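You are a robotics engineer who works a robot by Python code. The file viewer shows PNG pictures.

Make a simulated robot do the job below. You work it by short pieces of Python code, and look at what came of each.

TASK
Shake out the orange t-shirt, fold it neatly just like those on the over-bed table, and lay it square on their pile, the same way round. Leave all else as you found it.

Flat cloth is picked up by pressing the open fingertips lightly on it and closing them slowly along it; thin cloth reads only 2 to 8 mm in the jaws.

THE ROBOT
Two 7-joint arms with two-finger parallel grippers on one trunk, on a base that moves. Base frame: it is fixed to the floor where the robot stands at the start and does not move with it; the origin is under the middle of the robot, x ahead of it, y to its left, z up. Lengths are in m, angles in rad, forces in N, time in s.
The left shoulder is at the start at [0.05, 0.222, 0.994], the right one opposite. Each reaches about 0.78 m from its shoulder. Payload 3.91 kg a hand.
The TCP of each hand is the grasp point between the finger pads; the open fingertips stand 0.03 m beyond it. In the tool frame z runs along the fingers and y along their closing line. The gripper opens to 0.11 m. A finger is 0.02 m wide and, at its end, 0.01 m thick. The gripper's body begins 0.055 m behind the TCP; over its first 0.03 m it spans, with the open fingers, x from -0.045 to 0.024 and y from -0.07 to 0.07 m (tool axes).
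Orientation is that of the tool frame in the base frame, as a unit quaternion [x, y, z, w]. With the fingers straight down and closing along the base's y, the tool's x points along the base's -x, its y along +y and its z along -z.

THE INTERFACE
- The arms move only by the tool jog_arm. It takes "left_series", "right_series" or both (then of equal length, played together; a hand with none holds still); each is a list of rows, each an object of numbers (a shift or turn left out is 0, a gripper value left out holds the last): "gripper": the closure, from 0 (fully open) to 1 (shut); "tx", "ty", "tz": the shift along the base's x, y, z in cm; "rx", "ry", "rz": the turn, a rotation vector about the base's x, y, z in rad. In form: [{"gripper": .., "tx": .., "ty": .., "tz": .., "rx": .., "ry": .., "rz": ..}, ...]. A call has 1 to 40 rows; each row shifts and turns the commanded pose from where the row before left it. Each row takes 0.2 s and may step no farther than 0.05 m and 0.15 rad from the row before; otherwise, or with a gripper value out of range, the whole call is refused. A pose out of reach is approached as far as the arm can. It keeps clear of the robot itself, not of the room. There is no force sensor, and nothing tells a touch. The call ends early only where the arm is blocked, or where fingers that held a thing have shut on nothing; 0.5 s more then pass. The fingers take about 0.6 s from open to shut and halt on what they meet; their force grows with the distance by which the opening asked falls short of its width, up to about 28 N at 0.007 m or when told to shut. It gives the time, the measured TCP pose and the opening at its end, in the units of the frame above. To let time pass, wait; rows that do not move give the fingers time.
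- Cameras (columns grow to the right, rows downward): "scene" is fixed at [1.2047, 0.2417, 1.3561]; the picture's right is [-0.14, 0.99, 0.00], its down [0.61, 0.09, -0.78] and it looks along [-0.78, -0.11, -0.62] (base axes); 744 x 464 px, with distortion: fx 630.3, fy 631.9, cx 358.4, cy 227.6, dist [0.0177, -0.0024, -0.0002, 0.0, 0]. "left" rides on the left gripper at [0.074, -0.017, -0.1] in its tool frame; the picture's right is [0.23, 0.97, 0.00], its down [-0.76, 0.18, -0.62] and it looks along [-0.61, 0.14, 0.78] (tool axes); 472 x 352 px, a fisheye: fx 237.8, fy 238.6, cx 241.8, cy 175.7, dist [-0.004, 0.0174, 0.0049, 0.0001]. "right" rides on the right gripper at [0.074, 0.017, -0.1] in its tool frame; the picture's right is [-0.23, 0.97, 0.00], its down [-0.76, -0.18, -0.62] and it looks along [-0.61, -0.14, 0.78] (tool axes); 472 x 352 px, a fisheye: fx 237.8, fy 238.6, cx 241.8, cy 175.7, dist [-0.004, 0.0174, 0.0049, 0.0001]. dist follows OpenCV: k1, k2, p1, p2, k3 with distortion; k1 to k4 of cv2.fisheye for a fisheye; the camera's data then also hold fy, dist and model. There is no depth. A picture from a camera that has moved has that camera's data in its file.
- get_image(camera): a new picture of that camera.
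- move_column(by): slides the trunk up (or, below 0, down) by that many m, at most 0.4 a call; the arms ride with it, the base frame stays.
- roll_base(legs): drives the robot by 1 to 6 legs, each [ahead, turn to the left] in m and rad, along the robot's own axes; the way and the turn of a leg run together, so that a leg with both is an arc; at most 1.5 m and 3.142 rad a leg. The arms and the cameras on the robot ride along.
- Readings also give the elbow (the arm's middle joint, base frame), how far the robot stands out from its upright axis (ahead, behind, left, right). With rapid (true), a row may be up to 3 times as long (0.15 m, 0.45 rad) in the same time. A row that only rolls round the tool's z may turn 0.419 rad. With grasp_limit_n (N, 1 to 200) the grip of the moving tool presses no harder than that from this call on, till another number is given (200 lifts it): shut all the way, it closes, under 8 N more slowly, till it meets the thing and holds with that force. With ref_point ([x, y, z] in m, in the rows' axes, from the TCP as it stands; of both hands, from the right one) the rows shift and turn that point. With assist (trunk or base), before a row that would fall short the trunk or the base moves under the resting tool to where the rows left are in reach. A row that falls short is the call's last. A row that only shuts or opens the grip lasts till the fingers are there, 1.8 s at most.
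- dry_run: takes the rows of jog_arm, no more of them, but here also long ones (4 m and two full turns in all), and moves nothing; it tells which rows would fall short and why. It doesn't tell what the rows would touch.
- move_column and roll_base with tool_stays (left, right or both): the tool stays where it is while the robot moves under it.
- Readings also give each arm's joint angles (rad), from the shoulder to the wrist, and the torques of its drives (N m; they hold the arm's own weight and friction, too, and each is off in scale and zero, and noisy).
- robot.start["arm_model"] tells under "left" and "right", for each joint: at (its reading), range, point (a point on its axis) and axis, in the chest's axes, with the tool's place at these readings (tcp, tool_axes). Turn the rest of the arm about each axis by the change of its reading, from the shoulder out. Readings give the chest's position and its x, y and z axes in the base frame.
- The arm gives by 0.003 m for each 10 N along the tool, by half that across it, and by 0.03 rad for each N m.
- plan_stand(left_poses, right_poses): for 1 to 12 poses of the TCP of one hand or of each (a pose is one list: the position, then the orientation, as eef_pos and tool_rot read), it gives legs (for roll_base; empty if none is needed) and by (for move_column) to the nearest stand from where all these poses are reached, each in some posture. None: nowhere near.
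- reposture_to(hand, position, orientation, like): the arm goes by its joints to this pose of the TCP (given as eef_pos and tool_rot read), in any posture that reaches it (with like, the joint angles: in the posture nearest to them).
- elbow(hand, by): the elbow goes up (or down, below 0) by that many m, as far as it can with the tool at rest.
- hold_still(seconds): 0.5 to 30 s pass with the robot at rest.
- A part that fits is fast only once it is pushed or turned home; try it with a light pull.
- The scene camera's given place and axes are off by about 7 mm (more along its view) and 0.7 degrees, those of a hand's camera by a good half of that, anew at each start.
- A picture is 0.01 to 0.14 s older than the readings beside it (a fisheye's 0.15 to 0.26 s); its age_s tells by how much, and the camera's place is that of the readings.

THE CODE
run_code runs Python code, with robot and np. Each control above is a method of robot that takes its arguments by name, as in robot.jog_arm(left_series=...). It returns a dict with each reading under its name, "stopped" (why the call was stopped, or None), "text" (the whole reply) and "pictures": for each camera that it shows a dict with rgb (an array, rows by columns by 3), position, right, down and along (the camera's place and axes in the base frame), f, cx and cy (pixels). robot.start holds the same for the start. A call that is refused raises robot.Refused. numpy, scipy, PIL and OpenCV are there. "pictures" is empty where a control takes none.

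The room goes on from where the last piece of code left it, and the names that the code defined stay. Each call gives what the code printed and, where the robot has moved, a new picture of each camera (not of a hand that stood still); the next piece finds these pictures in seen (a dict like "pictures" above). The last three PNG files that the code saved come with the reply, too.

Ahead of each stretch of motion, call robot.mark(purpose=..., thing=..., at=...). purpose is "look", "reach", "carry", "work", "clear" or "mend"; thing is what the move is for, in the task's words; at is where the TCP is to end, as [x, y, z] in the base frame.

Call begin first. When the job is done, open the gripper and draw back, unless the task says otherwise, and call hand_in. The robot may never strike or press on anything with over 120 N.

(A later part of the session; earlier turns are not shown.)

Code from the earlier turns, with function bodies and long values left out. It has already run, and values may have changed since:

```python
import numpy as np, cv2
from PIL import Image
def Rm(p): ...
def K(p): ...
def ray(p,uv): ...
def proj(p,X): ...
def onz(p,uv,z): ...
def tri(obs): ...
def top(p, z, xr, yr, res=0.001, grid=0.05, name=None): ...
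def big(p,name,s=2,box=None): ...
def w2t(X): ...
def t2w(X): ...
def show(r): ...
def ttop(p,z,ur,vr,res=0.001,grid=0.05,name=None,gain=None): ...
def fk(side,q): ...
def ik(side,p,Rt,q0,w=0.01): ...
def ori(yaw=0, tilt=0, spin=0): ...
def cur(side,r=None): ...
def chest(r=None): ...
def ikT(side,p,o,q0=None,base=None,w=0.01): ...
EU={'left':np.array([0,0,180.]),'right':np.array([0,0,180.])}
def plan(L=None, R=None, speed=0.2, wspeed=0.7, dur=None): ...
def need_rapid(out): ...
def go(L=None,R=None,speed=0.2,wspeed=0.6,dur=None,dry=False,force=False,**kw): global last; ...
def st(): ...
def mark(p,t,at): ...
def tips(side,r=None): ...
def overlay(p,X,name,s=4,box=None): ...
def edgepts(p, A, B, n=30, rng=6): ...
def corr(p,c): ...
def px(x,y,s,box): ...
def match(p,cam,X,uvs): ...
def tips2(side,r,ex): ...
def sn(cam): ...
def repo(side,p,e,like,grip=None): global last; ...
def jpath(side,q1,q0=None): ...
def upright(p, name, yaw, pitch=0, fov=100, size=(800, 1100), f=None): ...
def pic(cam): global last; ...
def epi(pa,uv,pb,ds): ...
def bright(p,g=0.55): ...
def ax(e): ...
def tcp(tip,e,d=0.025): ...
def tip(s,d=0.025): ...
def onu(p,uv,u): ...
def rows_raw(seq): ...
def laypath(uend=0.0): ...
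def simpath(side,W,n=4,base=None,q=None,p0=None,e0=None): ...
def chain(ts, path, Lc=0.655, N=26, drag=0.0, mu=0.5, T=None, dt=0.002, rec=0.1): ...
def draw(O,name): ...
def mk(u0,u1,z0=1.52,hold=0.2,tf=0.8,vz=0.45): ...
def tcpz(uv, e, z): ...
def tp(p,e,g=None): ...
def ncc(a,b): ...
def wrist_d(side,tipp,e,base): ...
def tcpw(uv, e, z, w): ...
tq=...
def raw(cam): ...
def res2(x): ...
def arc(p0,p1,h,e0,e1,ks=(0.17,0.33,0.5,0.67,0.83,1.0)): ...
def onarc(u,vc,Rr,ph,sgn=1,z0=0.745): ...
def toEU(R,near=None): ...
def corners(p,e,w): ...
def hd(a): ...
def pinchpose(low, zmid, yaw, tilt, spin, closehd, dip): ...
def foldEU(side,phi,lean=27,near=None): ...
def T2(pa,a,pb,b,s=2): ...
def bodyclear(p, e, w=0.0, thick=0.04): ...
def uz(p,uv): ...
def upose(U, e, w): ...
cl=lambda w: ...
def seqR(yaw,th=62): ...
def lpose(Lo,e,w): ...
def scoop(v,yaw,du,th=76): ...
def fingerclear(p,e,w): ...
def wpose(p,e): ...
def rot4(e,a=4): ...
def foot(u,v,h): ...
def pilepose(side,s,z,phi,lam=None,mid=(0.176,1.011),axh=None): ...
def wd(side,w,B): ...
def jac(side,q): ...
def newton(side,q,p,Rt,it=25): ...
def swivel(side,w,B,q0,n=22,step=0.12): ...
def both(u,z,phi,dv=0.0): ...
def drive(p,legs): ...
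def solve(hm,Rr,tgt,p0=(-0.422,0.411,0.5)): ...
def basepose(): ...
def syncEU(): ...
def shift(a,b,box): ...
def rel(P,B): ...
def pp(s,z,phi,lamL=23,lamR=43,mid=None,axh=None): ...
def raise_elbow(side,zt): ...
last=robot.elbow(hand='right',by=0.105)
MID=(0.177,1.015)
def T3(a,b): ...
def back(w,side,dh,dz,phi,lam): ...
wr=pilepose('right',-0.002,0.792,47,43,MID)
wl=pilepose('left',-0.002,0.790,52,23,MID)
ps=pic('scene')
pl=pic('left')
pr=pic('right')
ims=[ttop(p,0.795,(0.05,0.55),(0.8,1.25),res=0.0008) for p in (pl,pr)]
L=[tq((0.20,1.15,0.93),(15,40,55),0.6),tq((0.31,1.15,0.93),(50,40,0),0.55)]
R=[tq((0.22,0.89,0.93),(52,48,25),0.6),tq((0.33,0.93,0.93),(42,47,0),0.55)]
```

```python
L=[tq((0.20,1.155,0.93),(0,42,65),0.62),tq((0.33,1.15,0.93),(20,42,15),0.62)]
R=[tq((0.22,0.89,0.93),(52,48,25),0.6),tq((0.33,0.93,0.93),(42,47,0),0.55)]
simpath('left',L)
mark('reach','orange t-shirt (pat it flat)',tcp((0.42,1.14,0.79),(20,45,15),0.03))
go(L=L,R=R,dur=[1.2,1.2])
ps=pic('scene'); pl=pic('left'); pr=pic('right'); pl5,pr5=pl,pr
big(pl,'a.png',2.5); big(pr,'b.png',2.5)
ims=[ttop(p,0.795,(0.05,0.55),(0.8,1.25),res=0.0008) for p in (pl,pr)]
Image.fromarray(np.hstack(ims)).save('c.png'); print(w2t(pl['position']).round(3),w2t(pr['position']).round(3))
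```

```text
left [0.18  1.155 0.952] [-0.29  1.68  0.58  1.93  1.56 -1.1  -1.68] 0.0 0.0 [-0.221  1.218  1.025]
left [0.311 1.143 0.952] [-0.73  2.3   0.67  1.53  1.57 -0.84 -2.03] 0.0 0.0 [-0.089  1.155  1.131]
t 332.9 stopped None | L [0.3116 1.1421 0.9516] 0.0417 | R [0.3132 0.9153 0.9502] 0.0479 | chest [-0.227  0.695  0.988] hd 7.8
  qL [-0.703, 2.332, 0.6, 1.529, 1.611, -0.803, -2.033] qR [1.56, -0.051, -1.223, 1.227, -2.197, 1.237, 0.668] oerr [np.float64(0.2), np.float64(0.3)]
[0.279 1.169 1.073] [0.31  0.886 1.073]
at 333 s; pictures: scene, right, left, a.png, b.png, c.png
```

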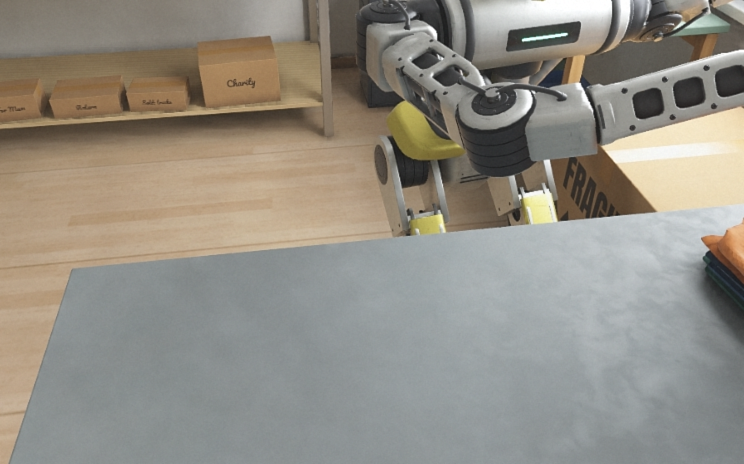

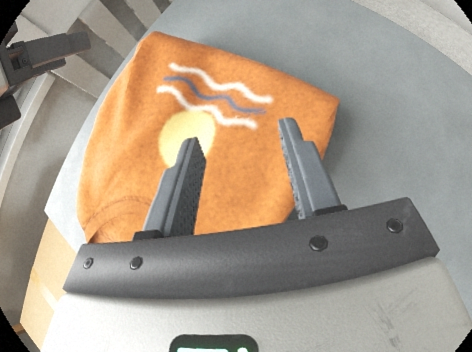

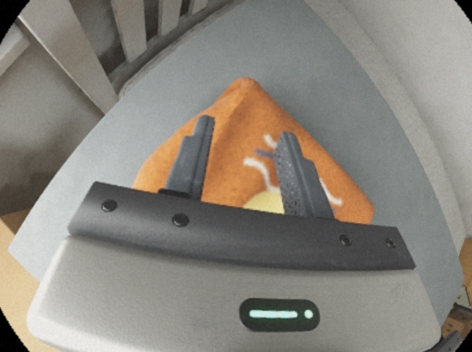

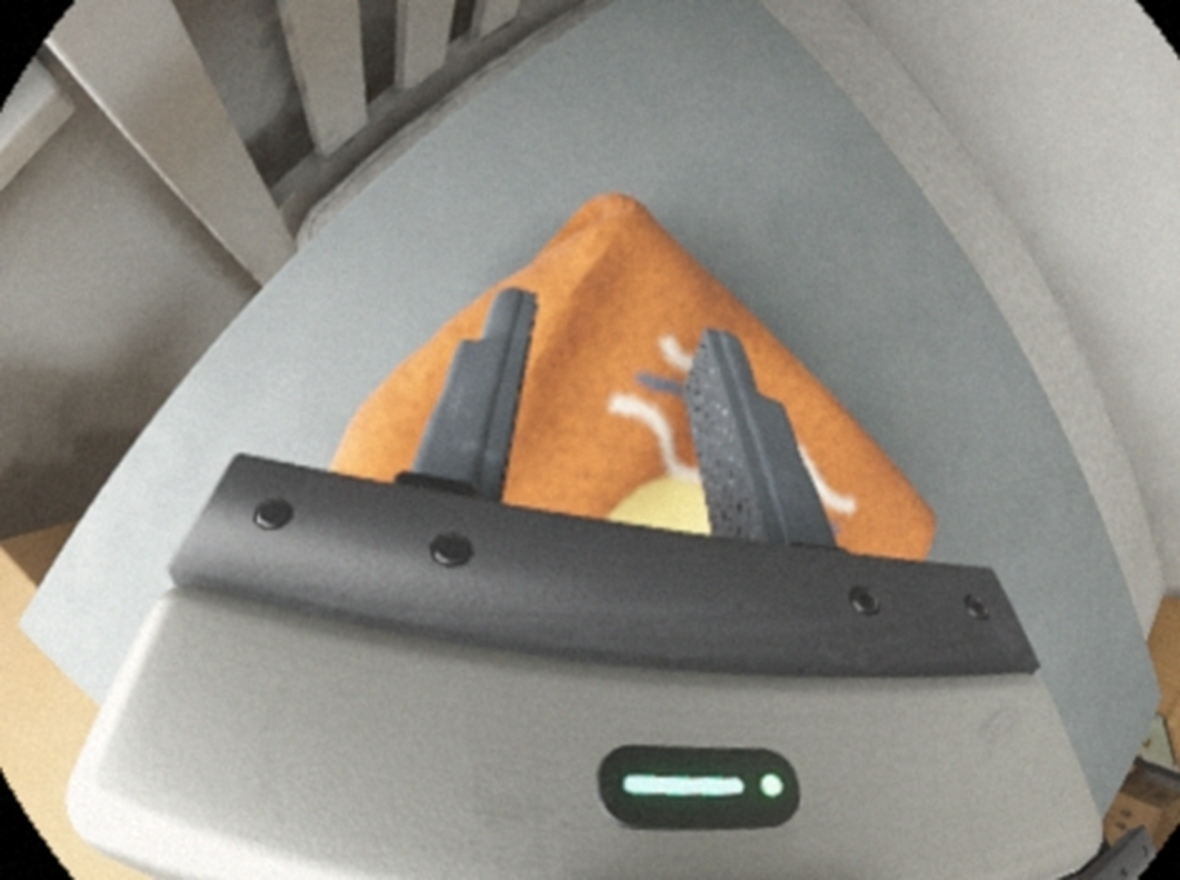

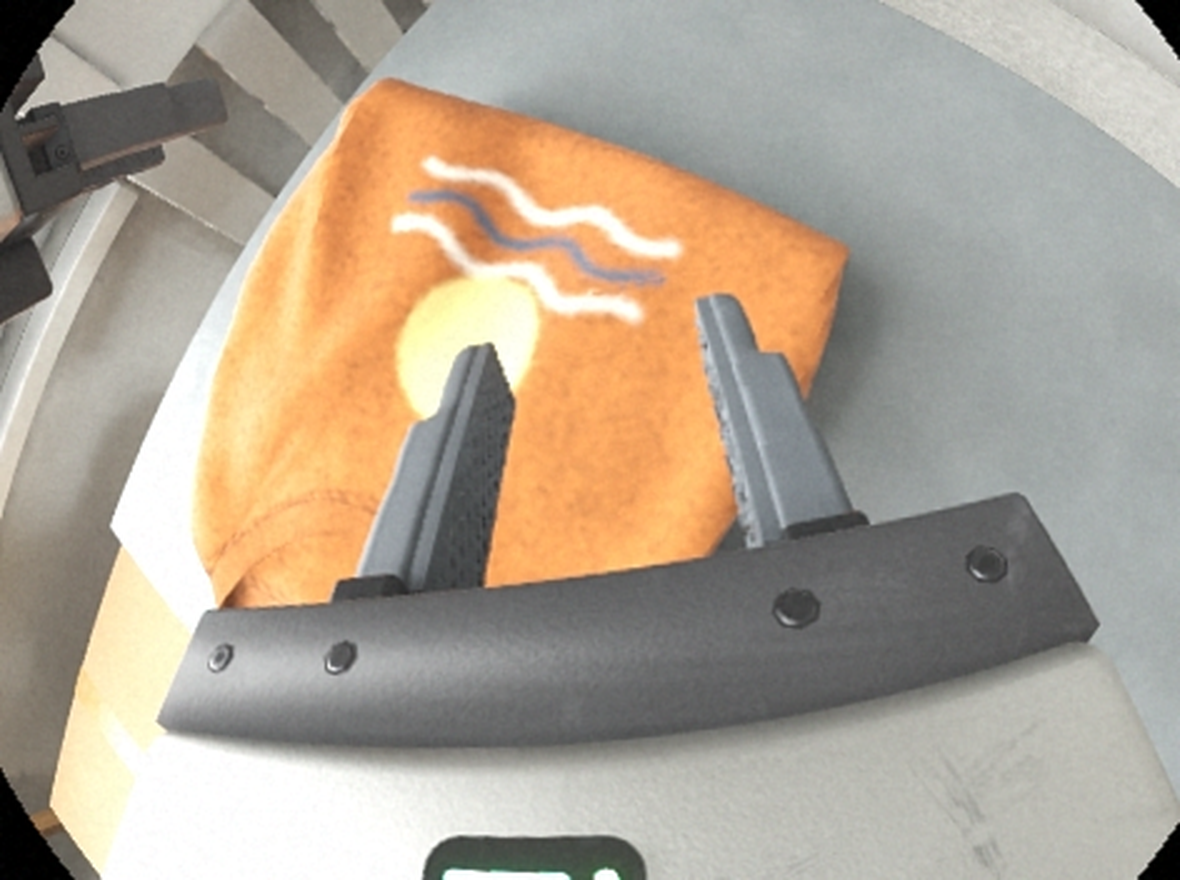

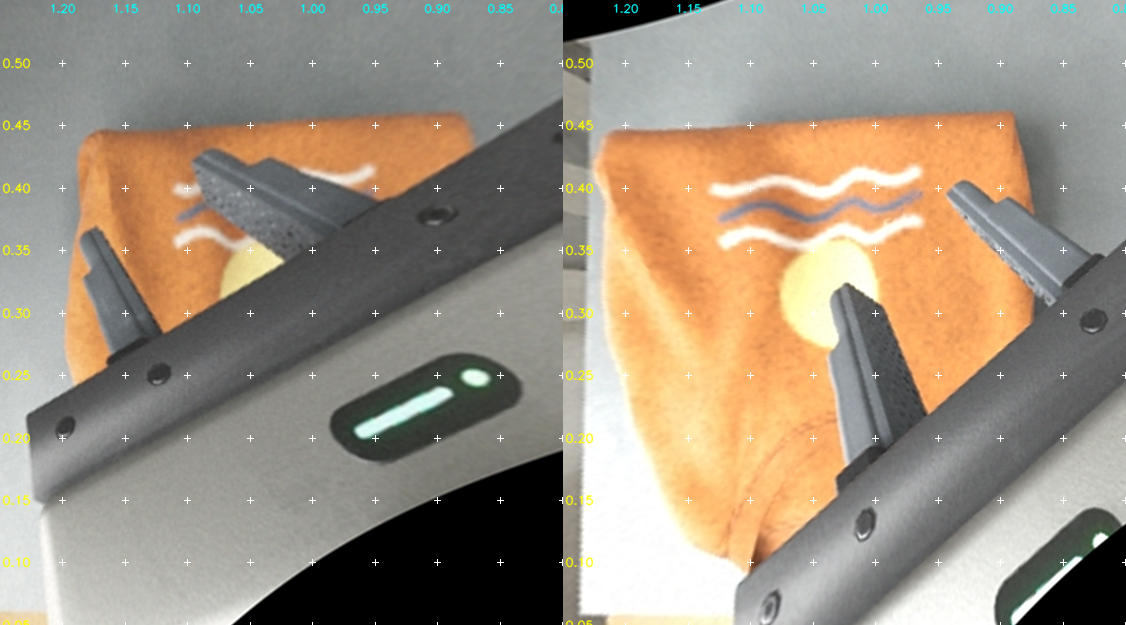

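```python
for nm,p,q in (('post L cam',pl,(200/2.5,170/2.5)),('slat',pl,(330/2.5,70/2.5)),('sill',pl,(40/2.5,90/2.5)),('post R cam',pr,(200/2.5,190/2.5))):
    c,d=uz(p,q); print(nm,[np.round(c+d*(v-c[1])/d[1],2).tolist() for v in (1.4,1.5,1.6,1.7)])
print(T2(pl,(272,283),pr,(245,245),2.5), T2(pl,(75,105),pr,(140,195),2.5))
def low(uv,z,e,g): return (tcpz(uv,e,z),e,g)
e1=(-32,48,0)
L=[low((0.30,1.225),0.85,(-15,46,5),0.9),low((0.295,1.228),0.792,e1,1.0),low((0.30,1.168),0.779,e1,1.0)]
simpath('left',L); go(L=L,dur=[1.2,0.7,1.0],dry=True)
print(w2t(last['left_elbow']))
```

```text
post L cam [[0.31, 1.4, 0.71], [0.32, 1.5, 0.55], [0.33, 1.6, 0.39], [0.34, 1.7, 0.23]]
slat [[0.42, 1.4, 0.69], [0.48, 1.5, 0.53], [0.55, 1.6, 0.36], [0.61, 1.7, 0.2]]
sill [[0.27, 1.4, 0.86], [0.27, 1.5, 0.77], [0.26, 1.6, 0.67], [0.26, 1.7, 0.58]]
post R cam [[0.31, 1.4, 0.75], [0.31, 1.5, 0.68], [0.31, 1.6, 0.62], [0.31, 1.7, 0.55]]
(array([0.29 , 1.288, 0.751]), [array([ 1.4, -1.8]), array([-0.7,  1.4])]) (array([0.276, 1.472, 0.763]), [array([ 0., -0.]), array([-0., -0.])])
left [0.279 1.231 0.878] [-1.01  1.88  0.9   1.56  1.57 -0.62 -2.95] 0.0209 0.238 [-0.153  1.212  1.033]
left [0.276 1.24  0.82 ] [-1.06  2.47 -0.22  0.97  0.87  1.03 -1.88] 0.0 0.0 [-0.025  1.137  1.084]
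left [0.281 1.18  0.807] [-0.96  2.52 -0.16  1.24  0.89  0.82 -1.96] 0.0 0.0 [-0.028  1.126  1.11 ]
rows 15 max step 2.3 0.14 left hand would fall short: row 5, 6, 7, 8, 9, 10 (row 5: joint 1, 7 at its end (1 is at the shoulder); short by 0.016 m and 0.105 rad; another posture of the arm reaches the last pose; with assist the robot looks for a place from which the rows are in reach)
[-0.08762595  1.14862644  1.14      ]
at 333 s; pictures: scene
```

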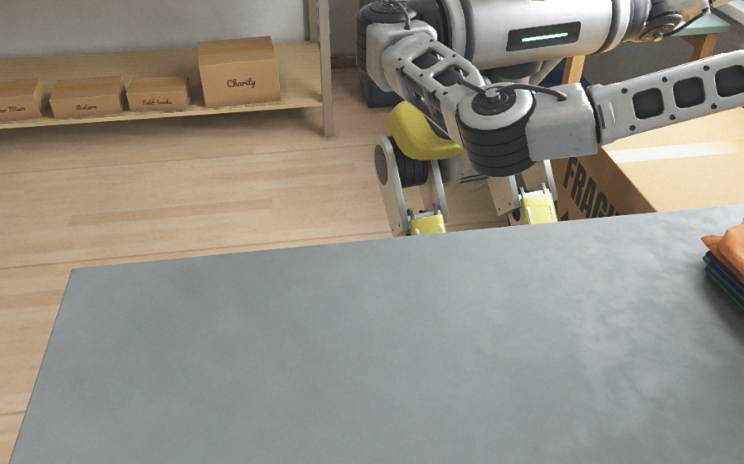

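```python
eL=(30,46,0); eR=(40,50,0)
L=[low((0.412,1.160),0.85,eL,0.72),low((0.42,1.146),0.788,eL,0.72),low((0.421,1.145),0.786,eL,0.72),low((0.40,1.145),0.86,eL,0.72)]
R=[low((0.415,0.932),0.85,eR,0.62),low((0.428,0.937),0.788,eR,0.62),low((0.429,0.937),0.786,eR,0.62),low((0.40,0.937),0.86,eR,0.62)]
simpath('left',L); simpath('right',R)
go(L=L,R=R,dur=[1.0,0.8,0.3,0.6],dry=True)
```

```text
left [0.393 1.149 0.878] [-1.1   2.52  0.75  1.2   1.38 -0.74 -2.  ] 0.0021 0.007 [-0.004  1.115  1.087]
left [0.401 1.135 0.816] [-1.1   2.52  0.6   1.32  1.22 -0.57 -1.74] 0.0268 0.067 [-0.005  1.117  1.085]
left [0.402 1.134 0.814] [-1.1   2.52  0.6   1.33  1.22 -0.57 -1.73] 0.0284 0.07 [-0.005  1.117  1.085]
left [0.381 1.134 0.888] [-1.06  2.5   0.76  1.28  1.34 -0.8  -1.94] 0.0 0.0 [-0.011  1.118  1.096]
right [0.397 0.917 0.877] [ 1.45 -0.14 -1.27  0.84 -2.24  0.92  0.47] 0.0 0.0 [0.134 0.582 0.96 ]
right [0.41  0.922 0.815] [ 1.37 -0.21 -1.3   0.67 -2.25  0.77  0.41] 0.0 0.0 [0.123 0.6   0.935]
right [0.411 0.922 0.813] [ 1.37 -0.21 -1.3   0.65 -2.25  0.77  0.4 ] 0.0 0.0 [0.122 0.601 0.935]
right [0.382 0.922 0.887] [ 1.47 -0.13 -1.27  0.92 -2.26  0.97  0.54] 0.0 0.0 [0.135 0.578 0.963]
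rows 14 max step 3.4 0.05 left hand would fall short: row 8, 9 (row 8: joint 1, 2 at its end (1 is at the shoulder); short by 0.015 m and 0.0 rad; another posture of the arm reaches the last pose; with assist the robot looks for a place from which the rows are in reach)
at 333 s; pictures: scene
```

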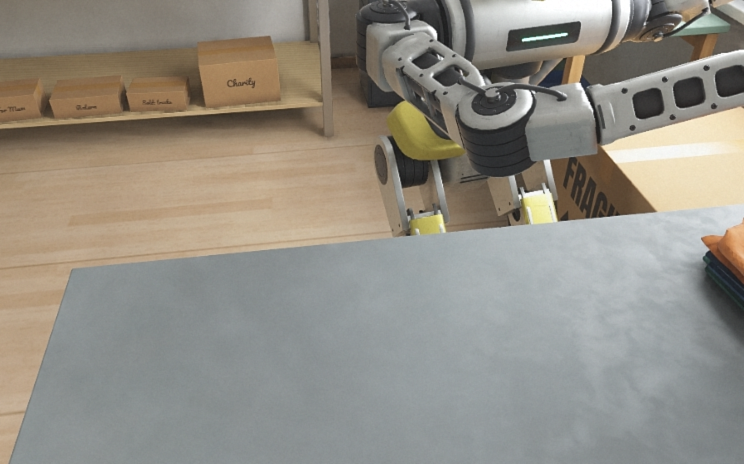

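```python
def lower_elbow(side,zt,verbose=False):
    q=np.array(last[side+'_joint angles']); c,A=chest(); p,Rt,_,_=fk(side,q)
    for k in range(400):
        a,b,J,pts=jac(side,q); z=(c+A@pts[3])[2]
        if verbose and k%15==0: print(w2t(c+A@pts[3]).round(3),q.round(2))
        if z<=zt: break
        nv=np.linalg.svd(J)[2][-1]; z2=(c+A@fk(side,q+0.01*nv)[2][3])[2]
        q,_=newton(side,q-0.02*nv*np.sign(z2-z),p,Rt,5)
    return q,z
lower_elbow('left',0.85,True)
e1=(-32,48,55)
T_=[low((0.30,1.225),0.85,(-15,46,35),0.9),low((0.295,1.228),0.792,e1,1.0),low((0.30,1.168),0.779,e1,1.0)]
for zt in (1.0,0.95):
    q,z=lower_elbow('left',zt); print(z,q.round(2)); simpath('left',L+T_,q=q)
```

```text
[-0.088  1.149  1.14 ] [-0.7   2.33  0.6   1.53  1.61 -0.8  -2.03]
[-0.088  1.164  1.113] [-0.81  2.25  0.81  1.53  1.49 -0.92 -2.04]
[-0.086  1.175  1.087] [-0.95  2.18  1.02  1.53  1.4  -1.02 -2.05]
[-0.082  1.182  1.063] [-1.1   2.14  1.25  1.53  1.31 -1.12 -2.07]
[-0.078  1.185  1.04 ] [-1.26  2.13  1.47  1.53  1.23 -1.2  -2.1 ]
[-0.072  1.186  1.017] [-1.42  2.13  1.7   1.53  1.16 -1.28 -2.14]
[-0.065  1.184  0.995] [-1.57  2.15  1.92  1.53  1.08 -1.36 -2.18]
[-0.057  1.178  0.971] [-1.72  2.19  2.14  1.53  0.99 -1.44 -2.23]
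[-0.046  1.169  0.946] [-1.85  2.25  2.36  1.53  0.88 -1.53 -2.29]
[-0.033  1.154  0.922] [-1.96  2.34  2.56  1.53  0.76 -1.62 -2.37]
[-0.018  1.133  0.899] [-2.04  2.45  2.75  1.53  0.63 -1.7  -2.47]
[-1.000e-03  1.107e+00  8.790e-01] [-2.09  2.58  2.92  1.53  0.47 -1.77 -2.59]
[0.016 1.077 0.866] [-2.11  2.71  3.08  1.53  0.3  -1.82 -2.72]
[0.032 1.045 0.86 ] [-2.11  2.85  3.22  1.53  0.12 -1.85 -2.86]
[0.039 1.029 0.859] [-2.1   2.91  3.28  1.53  0.04 -1.86 -2.92]
[0.038 1.032 0.859] [-2.1   2.9   3.27  1.53  0.05 -1.86 -2.91]
[0.039 1.029 0.859] [-2.1   2.91  3.28  1.53  0.04 -1.86 -2.92]
[0.038 1.032 0.859] [-2.1   2.9   3.27  1.53  0.05 -1.86 -2.91]
[0.039 1.029 0.859] [-2.1   2.91  3.28  1.53  0.04 -1.86 -2.92]
[0.038 1.032 0.859] [-2.1   2.9   3.27  1.53  0.05 -1.86 -2.91]
[0.039 1.029 0.859] [-2.1   2.91  3.28  1.53  0.04 -1.86 -2.92]
[0.038 1.032 0.859] [-2.1   2.9   3.27  1.53  0.05 -1.86 -2.91]
[0.039 1.029 0.859] [-2.1   2.91  3.28  1.53  0.04 -1.86 -2.92]
[0.038 1.032 0.859] [-2.1   2.9   3.27  1.53  0.05 -1.86 -2.91]
[0.039 1.029 0.859] [-2.1   2.91  3.28  1.53  0.04 -1.86 -2.92]
[0.038 1.032 0.859] [-2.1   2.9   3.27  1.53  0.05 -1.86 -2.91]
[0.039 1.029 0.859] [-2.1   2.91  3.28  1.53  0.04 -1.86 -2.92]
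0.9991748440564097 [-1.54  2.14  1.88  1.53  1.09 -1.35 -2.17]
left [0.393 1.149 0.878] [-1.1   2.52  0.75  1.2   1.38 -0.74 -2.  ] 0.0021 0.007 [-0.004  1.115  1.087]
left [0.401 1.135 0.816] [-1.1   2.52  0.6   1.32  1.22 -0.57 -1.74] 0.0268 0.067 [-0.005  1.117  1.085]
left [0.402 1.134 0.814] [-1.1   2.52  0.6   1.33  1.22 -0.57 -1.73] 0.0284 0.07 [-0.005  1.117  1.085]
left [0.381 1.134 0.888] [-1.06  2.5   0.76  1.28  1.34 -0.8  -1.94] 0.0 0.0 [-0.011  1.118  1.096]
left [0.279 1.231 0.877] [-1.1   1.91  1.01  1.35  2.02 -0.74 -2.95] 0.006 0.059 [-0.141  1.209  1.03 ]
left [0.276 1.24  0.816] [-1.1   1.93  0.84  1.33  2.25 -0.68 -2.95] 0.0249 0.218 [-0.136  1.208  1.029]
left [0.281 1.18  0.803] [-1.1   1.97  0.78  1.43  2.3  -0.57 -2.95] 0.0161 0.143 [-0.125  1.205  1.034]
0.9497587432160657 [-1.83  2.24  2.33  1.53  0.9  -1.52 -2.28]
left [0.393 1.149 0.878] [-1.1   2.52  0.75  1.2   1.38 -0.74 -2.  ] 0.0021 0.007 [-0.004  1.115  1.087]
left [0.401 1.135 0.816] [-1.1   2.52  0.6   1.32  1.22 -0.57 -1.74] 0.0268 0.067 [-0.005  1.117  1.085]
left [0.402 1.134 0.814] [-1.1   2.52  0.6   1.33  1.22 -0.57 -1.73] 0.0284 0.07 [-0.005  1.117  1.085]
left [0.381 1.134 0.888] [-1.06  2.5   0.76  1.28  1.34 -0.8  -1.94] 0.0 0.0 [-0.011  1.118  1.096]
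left [0.279 1.231 0.877] [-1.1   1.91  1.01  1.35  2.02 -0.74 -2.95] 0.006 0.059 [-0.141  1.209  1.03 ]
left [0.276 1.24  0.816] [-1.1   1.93  0.84  1.33  2.25 -0.68 -2.95] 0.0249 0.218 [-0.136  1.208  1.029]
left [0.281 1.18  0.803] [-1.1   1.97  0.78  1.43  2.3  -0.57 -2.95] 0.0161 0.143 [-0.125  1.205  1.034]
at 333 s; pictures: none, as the robot has not moved
```

```python
B=basepose()+(0.90,)
qL0=np.array(last['left_joint angles']); qR0=np.array(last['right_joint angles'])
pL0=cur('left')[0]-[0,0,0.088]; pR0=cur('right')[0]-[0,0,0.088]
e1=(-32,36,90)
T_=[low((0.34,1.21),0.85,(-5,42,55),0.9),low((0.295,1.228),0.792,e1,1.0),low((0.30,1.168),0.779,e1,1.0),low((0.295,1.215),0.79,e1,1.0),low((0.235,1.215),0.79,e1,1.0),low((0.24,1.163),0.779,e1,1.0)]
simpath('left',L+T_,base=B,q=qL0,p0=pL0); simpath('right',R,base=B,q=qR0,p0=pR0)
print(tip('left',0.03),tip('right',0.03))
```

```text
left [0.393 1.149 0.878] [-1.01  2.52  0.87  1.1   1.51 -0.91 -2.22] 0.0 0.0 [-0.012  1.11   1.022]
left [0.401 1.135 0.816] [-1.1   2.52  0.85  1.17  1.38 -0.82 -2.05] 0.0031 0.011 [-0.002  1.111  1.001]
left [0.402 1.134 0.814] [-1.1   2.52  0.84  1.18  1.38 -0.82 -2.04] 0.0042 0.014 [-0.002  1.111  1.001]
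left [0.381 1.134 0.888] [-0.98  2.49  0.91  1.2   1.46 -0.97 -2.16] 0.0 0.0 [-0.021  1.115  1.027]
left [0.32  1.212 0.876] [-1.04  2.12  1.12  1.13  1.94 -0.97 -2.38] 0.0 0.0 [-0.09   1.183  0.978]
left [0.28  1.237 0.816] [-1.1   2.15  0.92  0.87  2.44 -1.18 -2.59] 0.0 0.0 [-0.079  1.18   0.969]
left [0.285 1.177 0.803] [-1.03  2.11  0.88  1.16  2.35 -1.02 -2.39] 0.0 0.0 [-0.093  1.185  0.975]
left [0.28  1.224 0.814] [-1.08  2.13  0.92  0.95  2.41 -1.15 -2.54] 0.0 0.0 [-0.085  1.183  0.97 ]
left [0.22  1.224 0.814] [-0.89  1.89  0.87  1.26  2.24 -1.15 -2.43] 0.0 0.0 [-0.153  1.207  0.958]
left [0.225 1.172 0.803] [-0.86  1.88  0.85  1.46  2.15 -1.04 -2.25] 0.0 0.0 [-0.157  1.208  0.958]
right [0.397 0.917 0.877] [ 1.62 -0.2  -1.17  0.73 -2.13  1.04  0.38] 0.0 0.0 [0.128 0.595 0.922]
right [0.41  0.922 0.815] [ 1.52 -0.23 -1.22  0.66 -2.17  0.92  0.35] 0.0 0.0 [0.125 0.603 0.892]
right [0.411 0.922 0.813] [ 1.52 -0.23 -1.22  0.65 -2.17  0.91  0.35] 0.0 0.0 [0.125 0.603 0.892]
right [0.382 0.922 0.887] [ 1.63 -0.19 -1.18  0.8  -2.15  1.08  0.44] 0.0 0.0 [0.129 0.592 0.925]
[0.33045266 1.1489964  0.92926371] [0.32948281 0.92991654 0.92965554]
at 333 s; pictures: none, as the robot has not moved
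```

```python
last=robot.move_column(by=-0.09); syncEU(); st()
eL=(22,47,0); eR=(40,51,0)
L=[low((0.405,1.163),0.848,eL,0.72),low((0.42,1.147),0.788,eL,0.72),low((0.421,1.146),0.786,eL,0.72)]
R=[low((0.41,0.932),0.84,eR,0.62),low((0.428,0.937),0.788,eR,0.62),low((0.429,0.937),0.786,eR,0.62)]
if not last['stopped']:
    mark('work','orange t-shirt (pat it flat)',L[-1][0])
    ok=go(L=L,R=R,dur=[0.8,0.8,0.3])
    for s in ('left','right'):
        p_,o_=cur(s); print(min(c[:,2].min() for c in corners(p_,toEU(o_),last[s+'_width']).values()))
    pl=pic('left'); pr=pic('right')
    Image.fromarray(np.hstack([pl['rgb'],pr['rgb']])).resize((1888,704),Image.LANCZOS).save('b.png')
```

```text
t 334.5 stopped None | L [0.3114 1.143  0.8632] 0.0417 | R [0.3129 0.9153 0.8603] 0.0479 | chest [-0.227  0.695  0.898] hd 7.8
  qL [-0.705, 2.325, 0.607, 1.527, 1.607, -0.808, -2.035] qR [1.557, -0.052, -1.22, 1.229, -2.203, 1.239, 0.665] oerr [np.float64(0.0), np.float64(0.0)]
t 336.8 stopped None | L [0.3995 1.1387 0.8175] 0.03 | R [0.4096 0.922  0.8153] 0.042 | chest [-0.227  0.694  0.898] hd 7.8
  qL [-1.014, 2.553, 0.646, 1.187, 1.559, -0.621, -2.19] qR [1.508, -0.194, -1.223, 0.712, -2.189, 0.906, 0.38] oerr [np.float64(0.8), np.float64(0.4)]
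0.7898
0.7887
at 337 s; pictures: scene, right, left, b.png
```

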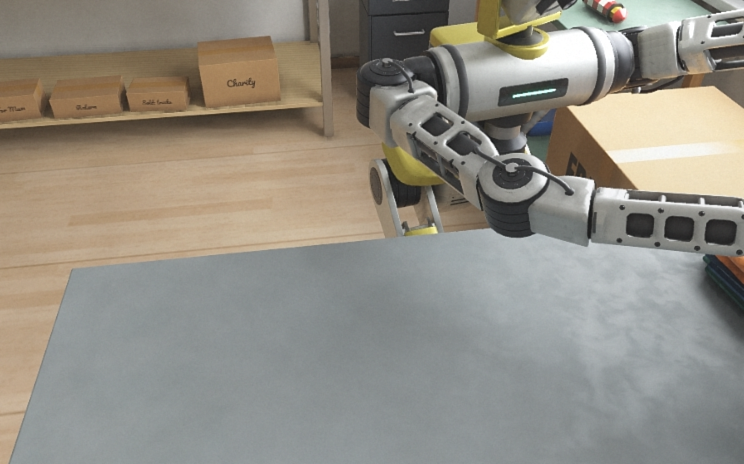

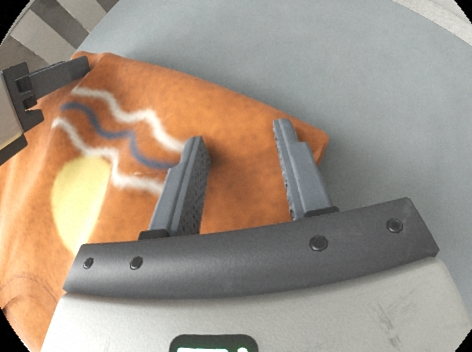

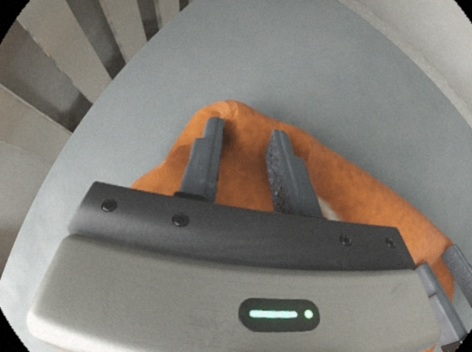

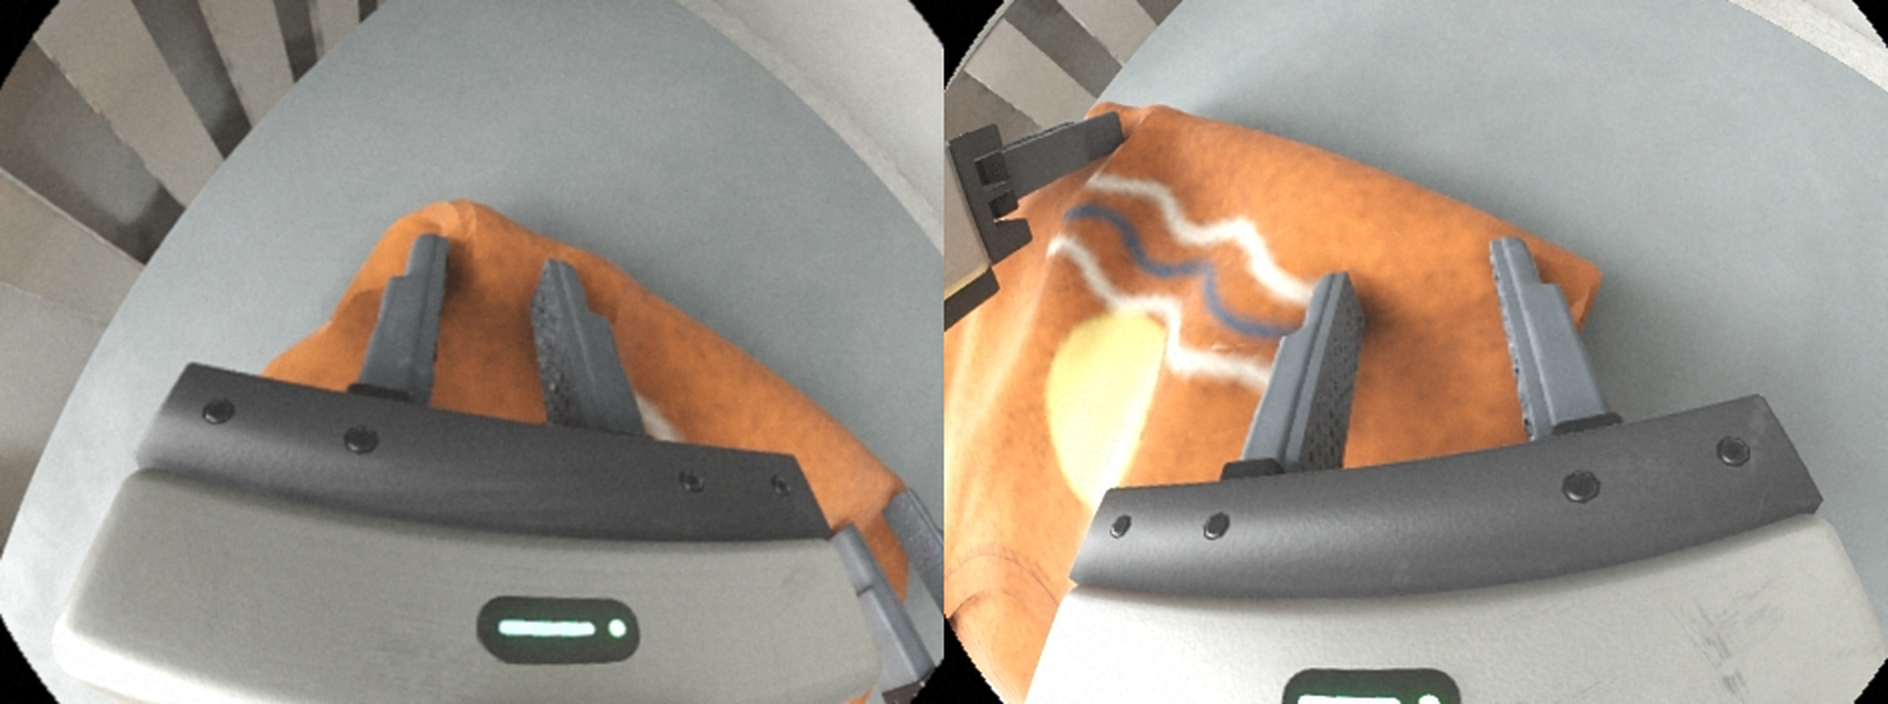

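```python
L=[low((0.412,1.148),0.83,(20,46,5),0.75),low((0.33,1.215),0.865,(-8,41,58),0.92)]
R=[low((0.42,0.937),0.83,eR,0.62),low((0.35,0.965),0.875,(44,48,0),0.62)]
mark('reach','orange t-shirt (tuck the left side)',low((0.295,1.228),0.792,e1,1.0)[0])
go(L=L,R=R,dur=[0.5,1.4])
pl=pic('left'); pr=pic('right'); pl6,pr6=pl,pr
big(pl,'a.png',2.5); big(pr,'b.png',2.5)
ims=[ttop(p,0.795,(0.05,0.55),(0.8,1.25),res=0.0008) for p in (pl,pr)]
Image.fromarray(np.hstack(ims)).save('c.png'); print(w2t(pl['position']).round(3),w2t(pr['position']).round(3))
```

```text
t 339.7 stopped None | L [0.3108 1.2163 0.8862] 0.0098 | R [0.3354 0.9492 0.8995] 0.042 | chest [-0.227  0.695  0.898] hd 7.8
  qL [-0.915, 2.159, 0.918, 1.089, 2.145, -0.974, -2.47] qR [1.665, -0.213, -1.182, 0.892, -2.114, 1.164, 0.483] oerr [np.float64(0.6), np.float64(0.4)]
[0.27  1.295 0.979] [0.331 0.919 1.022]
at 340 s; pictures: scene, right, left, a.png, b.png, c.png
```

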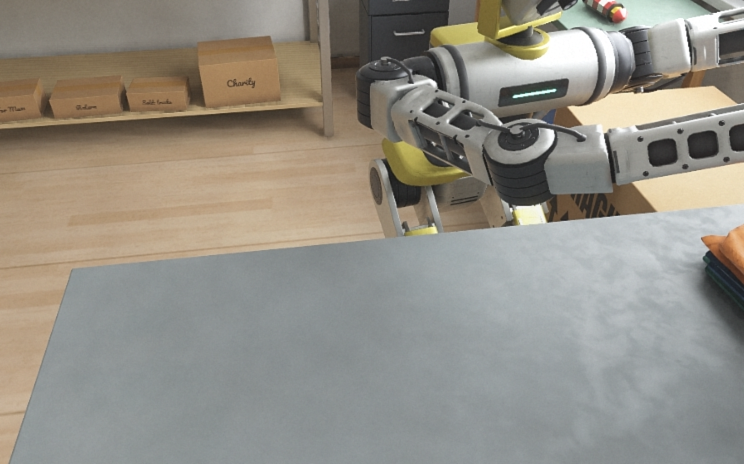

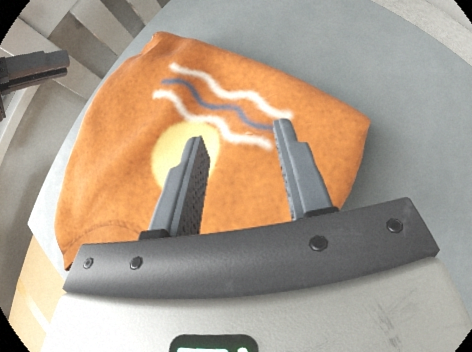

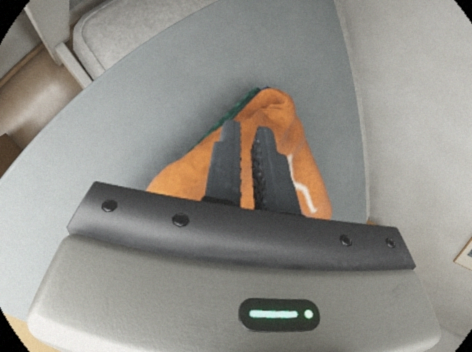

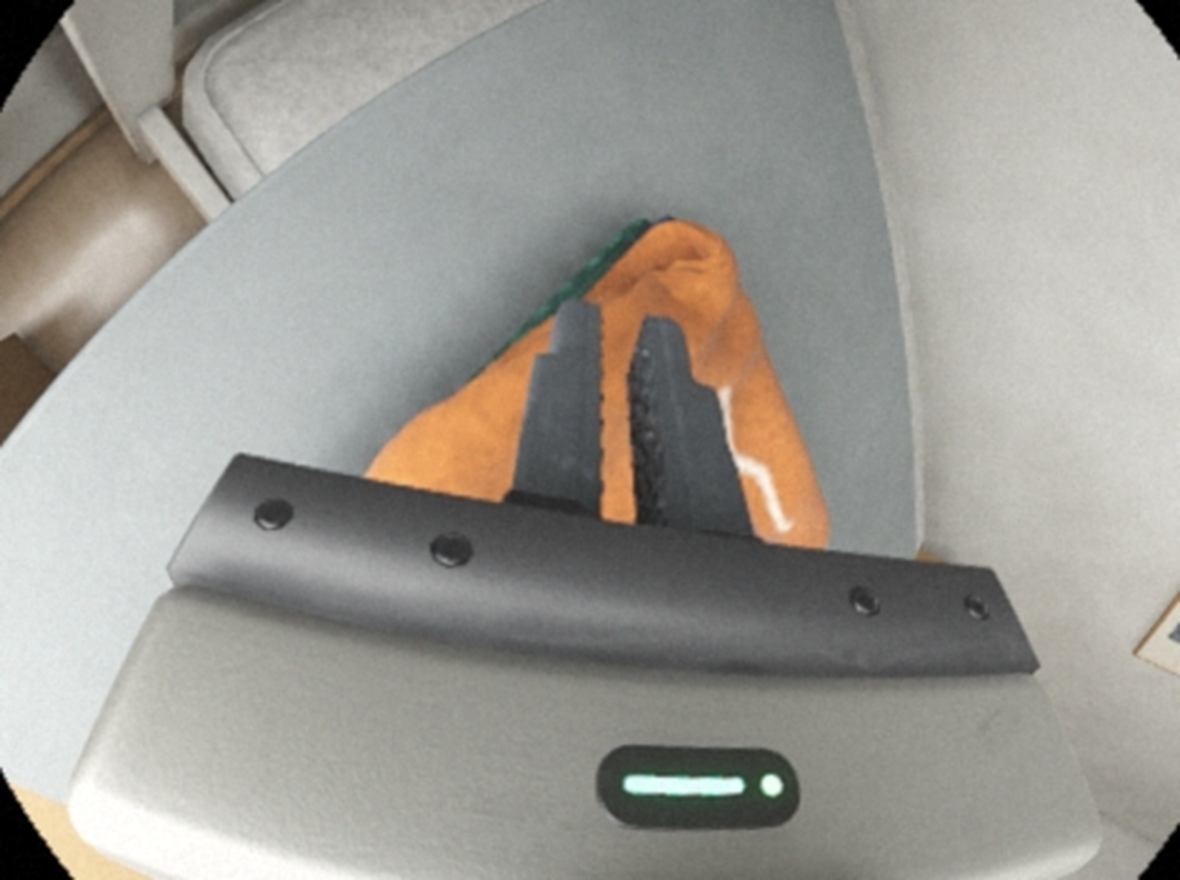

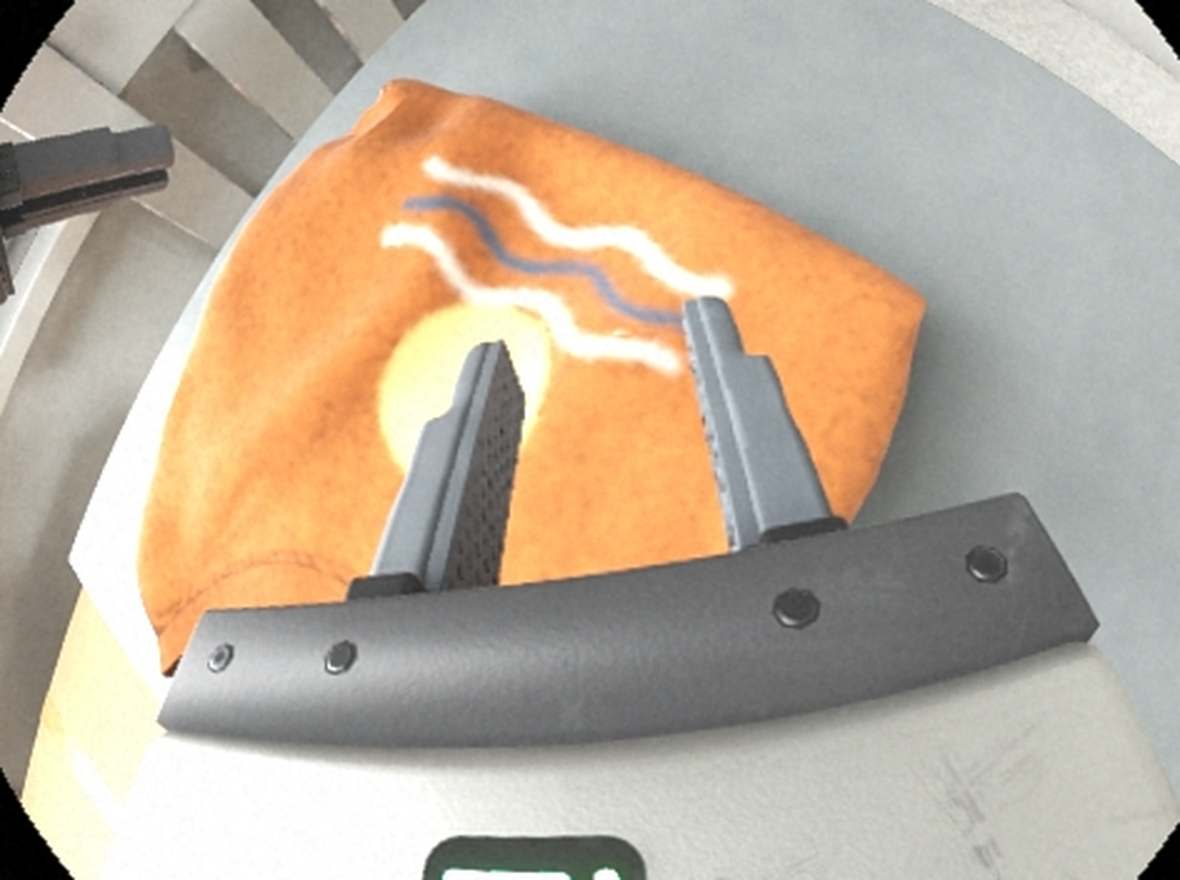

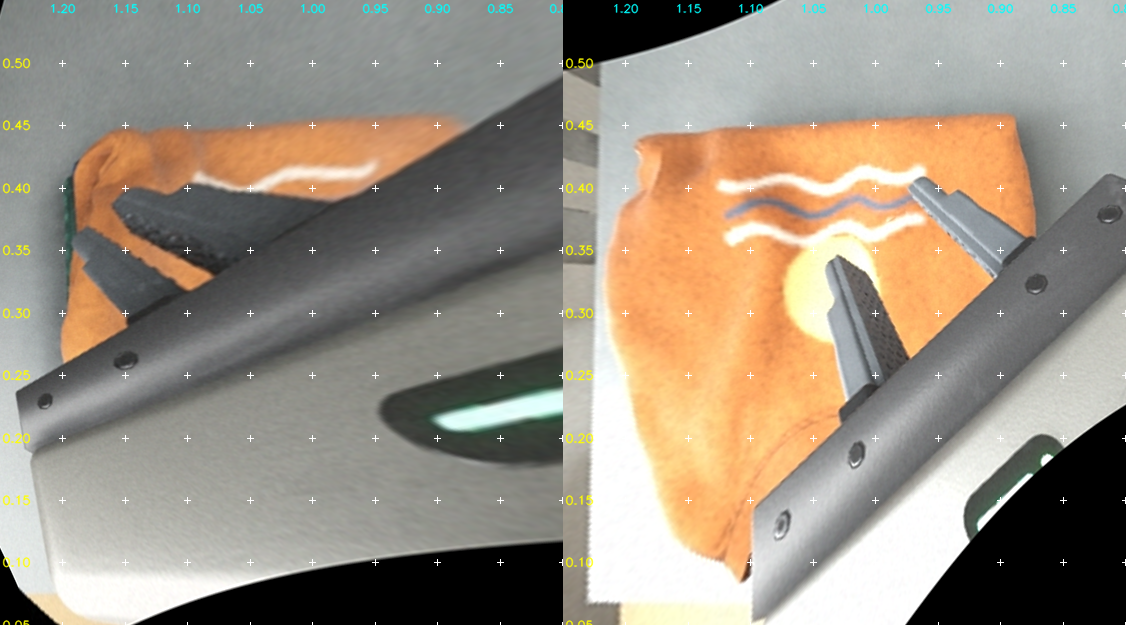

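```python
e1=(-32,36,90)
L=[tq((0.315,1.232,0.825),(-24,38,80),1.0),tq((0.305,1.226,0.793),e1,1.0),tq((0.308,1.195,0.786),e1),tq((0.31,1.162,0.785),e1)]
print([bodyclear(w[0],w[1]) for w in L], corners(L[-1][0],e1,0.0))
mark('work','orange t-shirt (tuck the left side)',L[-1][0])
go(L=L,dur=[0.6,0.5,0.5,0.6])
pl=pic('left'); pr=pic('right')
big(pl,'a.png',2.5); big(pr,'b.png',4,(0,10,260,290))
```

```text
[0.1047, 0.0806, 0.0736, 0.0726] {-1: array([[0.3047, 1.1535, 0.785 ],
       [0.2978, 1.1578, 0.7791],
       [0.3153, 1.1705, 0.785 ],
       [0.3084, 1.1748, 0.7791]]), 1: array([[0.3047, 1.1535, 0.785 ],
       [0.3116, 1.1492, 0.7909],
       [0.3153, 1.1705, 0.785 ],
       [0.3222, 1.1662, 0.7909]])}
t 342.3 stopped None | L [0.2952 1.1717 0.809 ] 0.0 | R [0.3354 0.9495 0.8993] 0.042 | chest [-0.227  0.695  0.898] hd 7.8
  qL [-1.072, 2.147, 0.949, 1.122, 2.327, -1.044, -2.367] qR [1.665, -0.213, -1.182, 0.892, -2.114, 1.164, 0.483] oerr [np.float64(0.2), np.float64(0.4)]
at 342 s; pictures: scene, left, a.png, b.png
```

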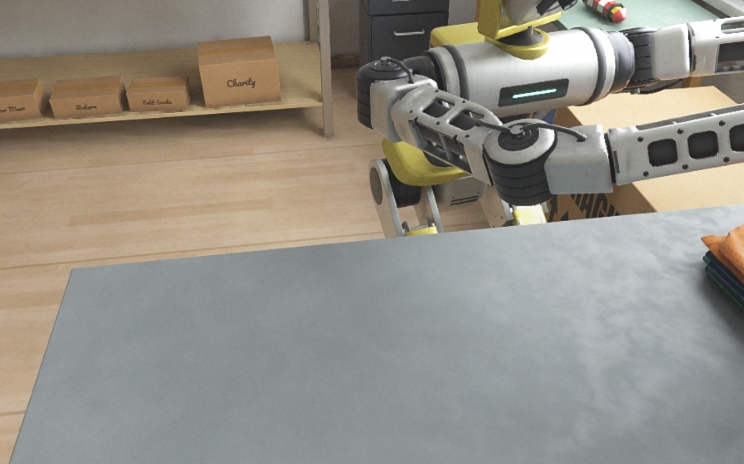

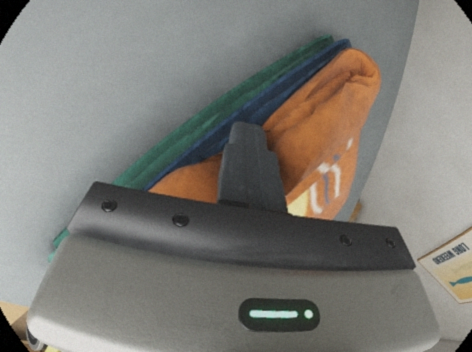

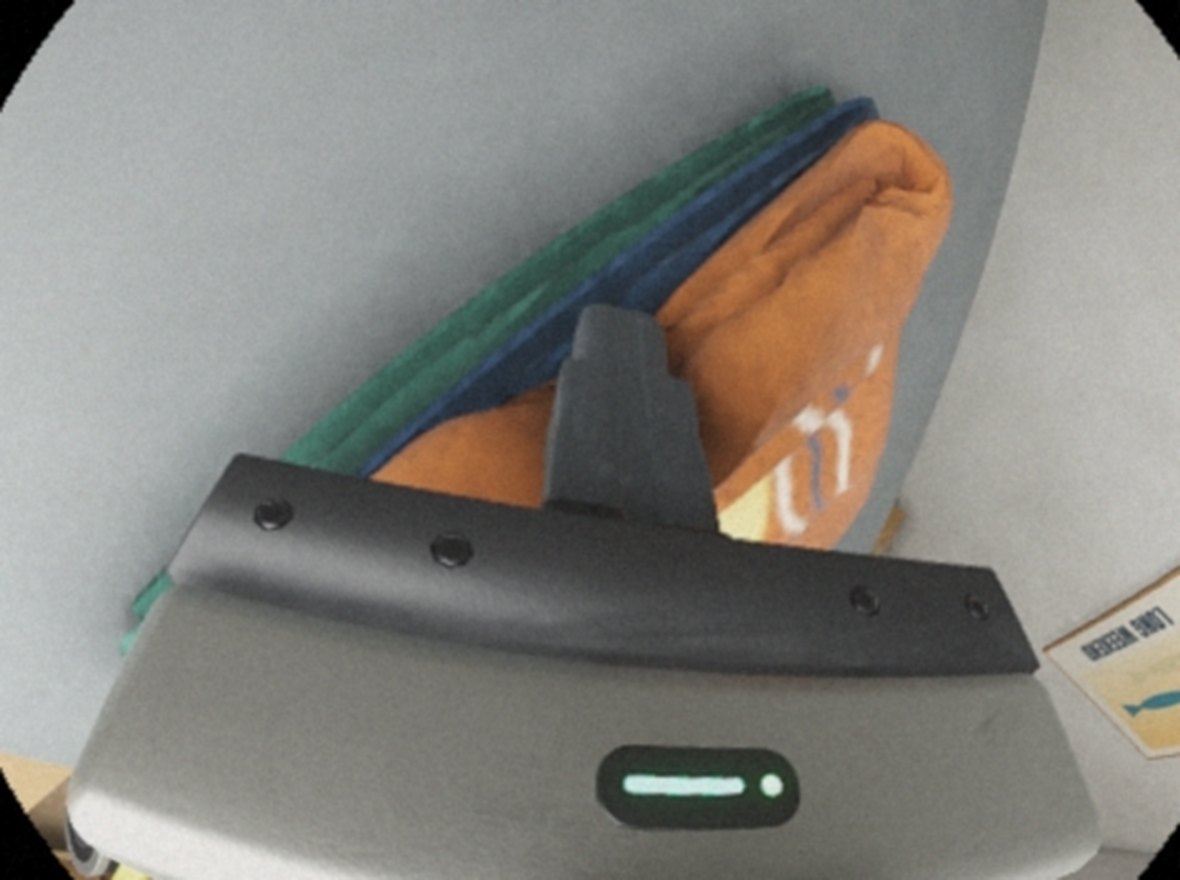

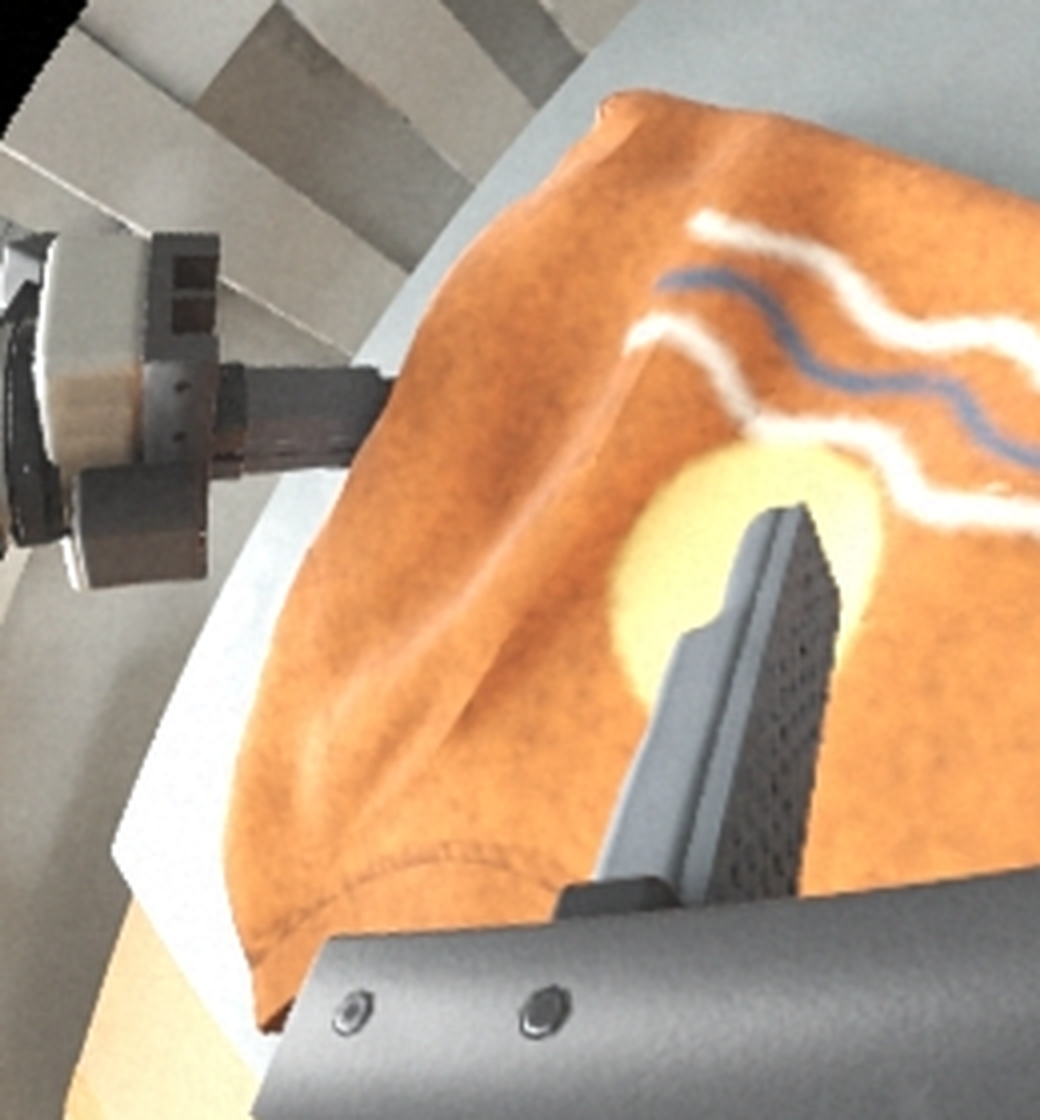

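```python
L=[tq((0.275,1.162,0.786),e1),tq((0.235,1.158,0.786),e1),tq((0.222,1.175,0.789),e1),tq((0.215,1.215,0.805),e1),tq((0.24,1.215,0.87),(-22,38,78))]
go(L=L,dur=[0.5,0.5,0.4,0.4,0.6])
pl=pic('left'); pr=pic('right'); pl7,pr7=pl,pr
big(pl,'a.png',2.5); big(pr,'b.png',2.5)
ims=[ttop(p,0.795,(0.05,0.55),(0.8,1.25),res=0.0008) for p in (pl,pr)]
Image.fromarray(np.hstack(ims)).save('c.png'); print(w2t(pl['position']).round(3),w2t(pr['position']).round(3))
```

```text
t 345.3 stopped None | L [0.223  1.2215 0.8941] 0.0 | R [0.3354 0.9494 0.8994] 0.042 | chest [-0.227  0.695  0.898] hd 7.8
  qL [-0.663, 1.946, 0.81, 1.274, 2.176, -1.194, -2.356] qR [1.665, -0.213, -1.182, 0.89, -2.112, 1.164, 0.482] oerr [np.float64(0.4), np.float64(0.4)]
[0.19  1.315 0.974] [0.331 0.919 1.022]
at 345 s; pictures: scene, left, a.png, b.png, c.png
```

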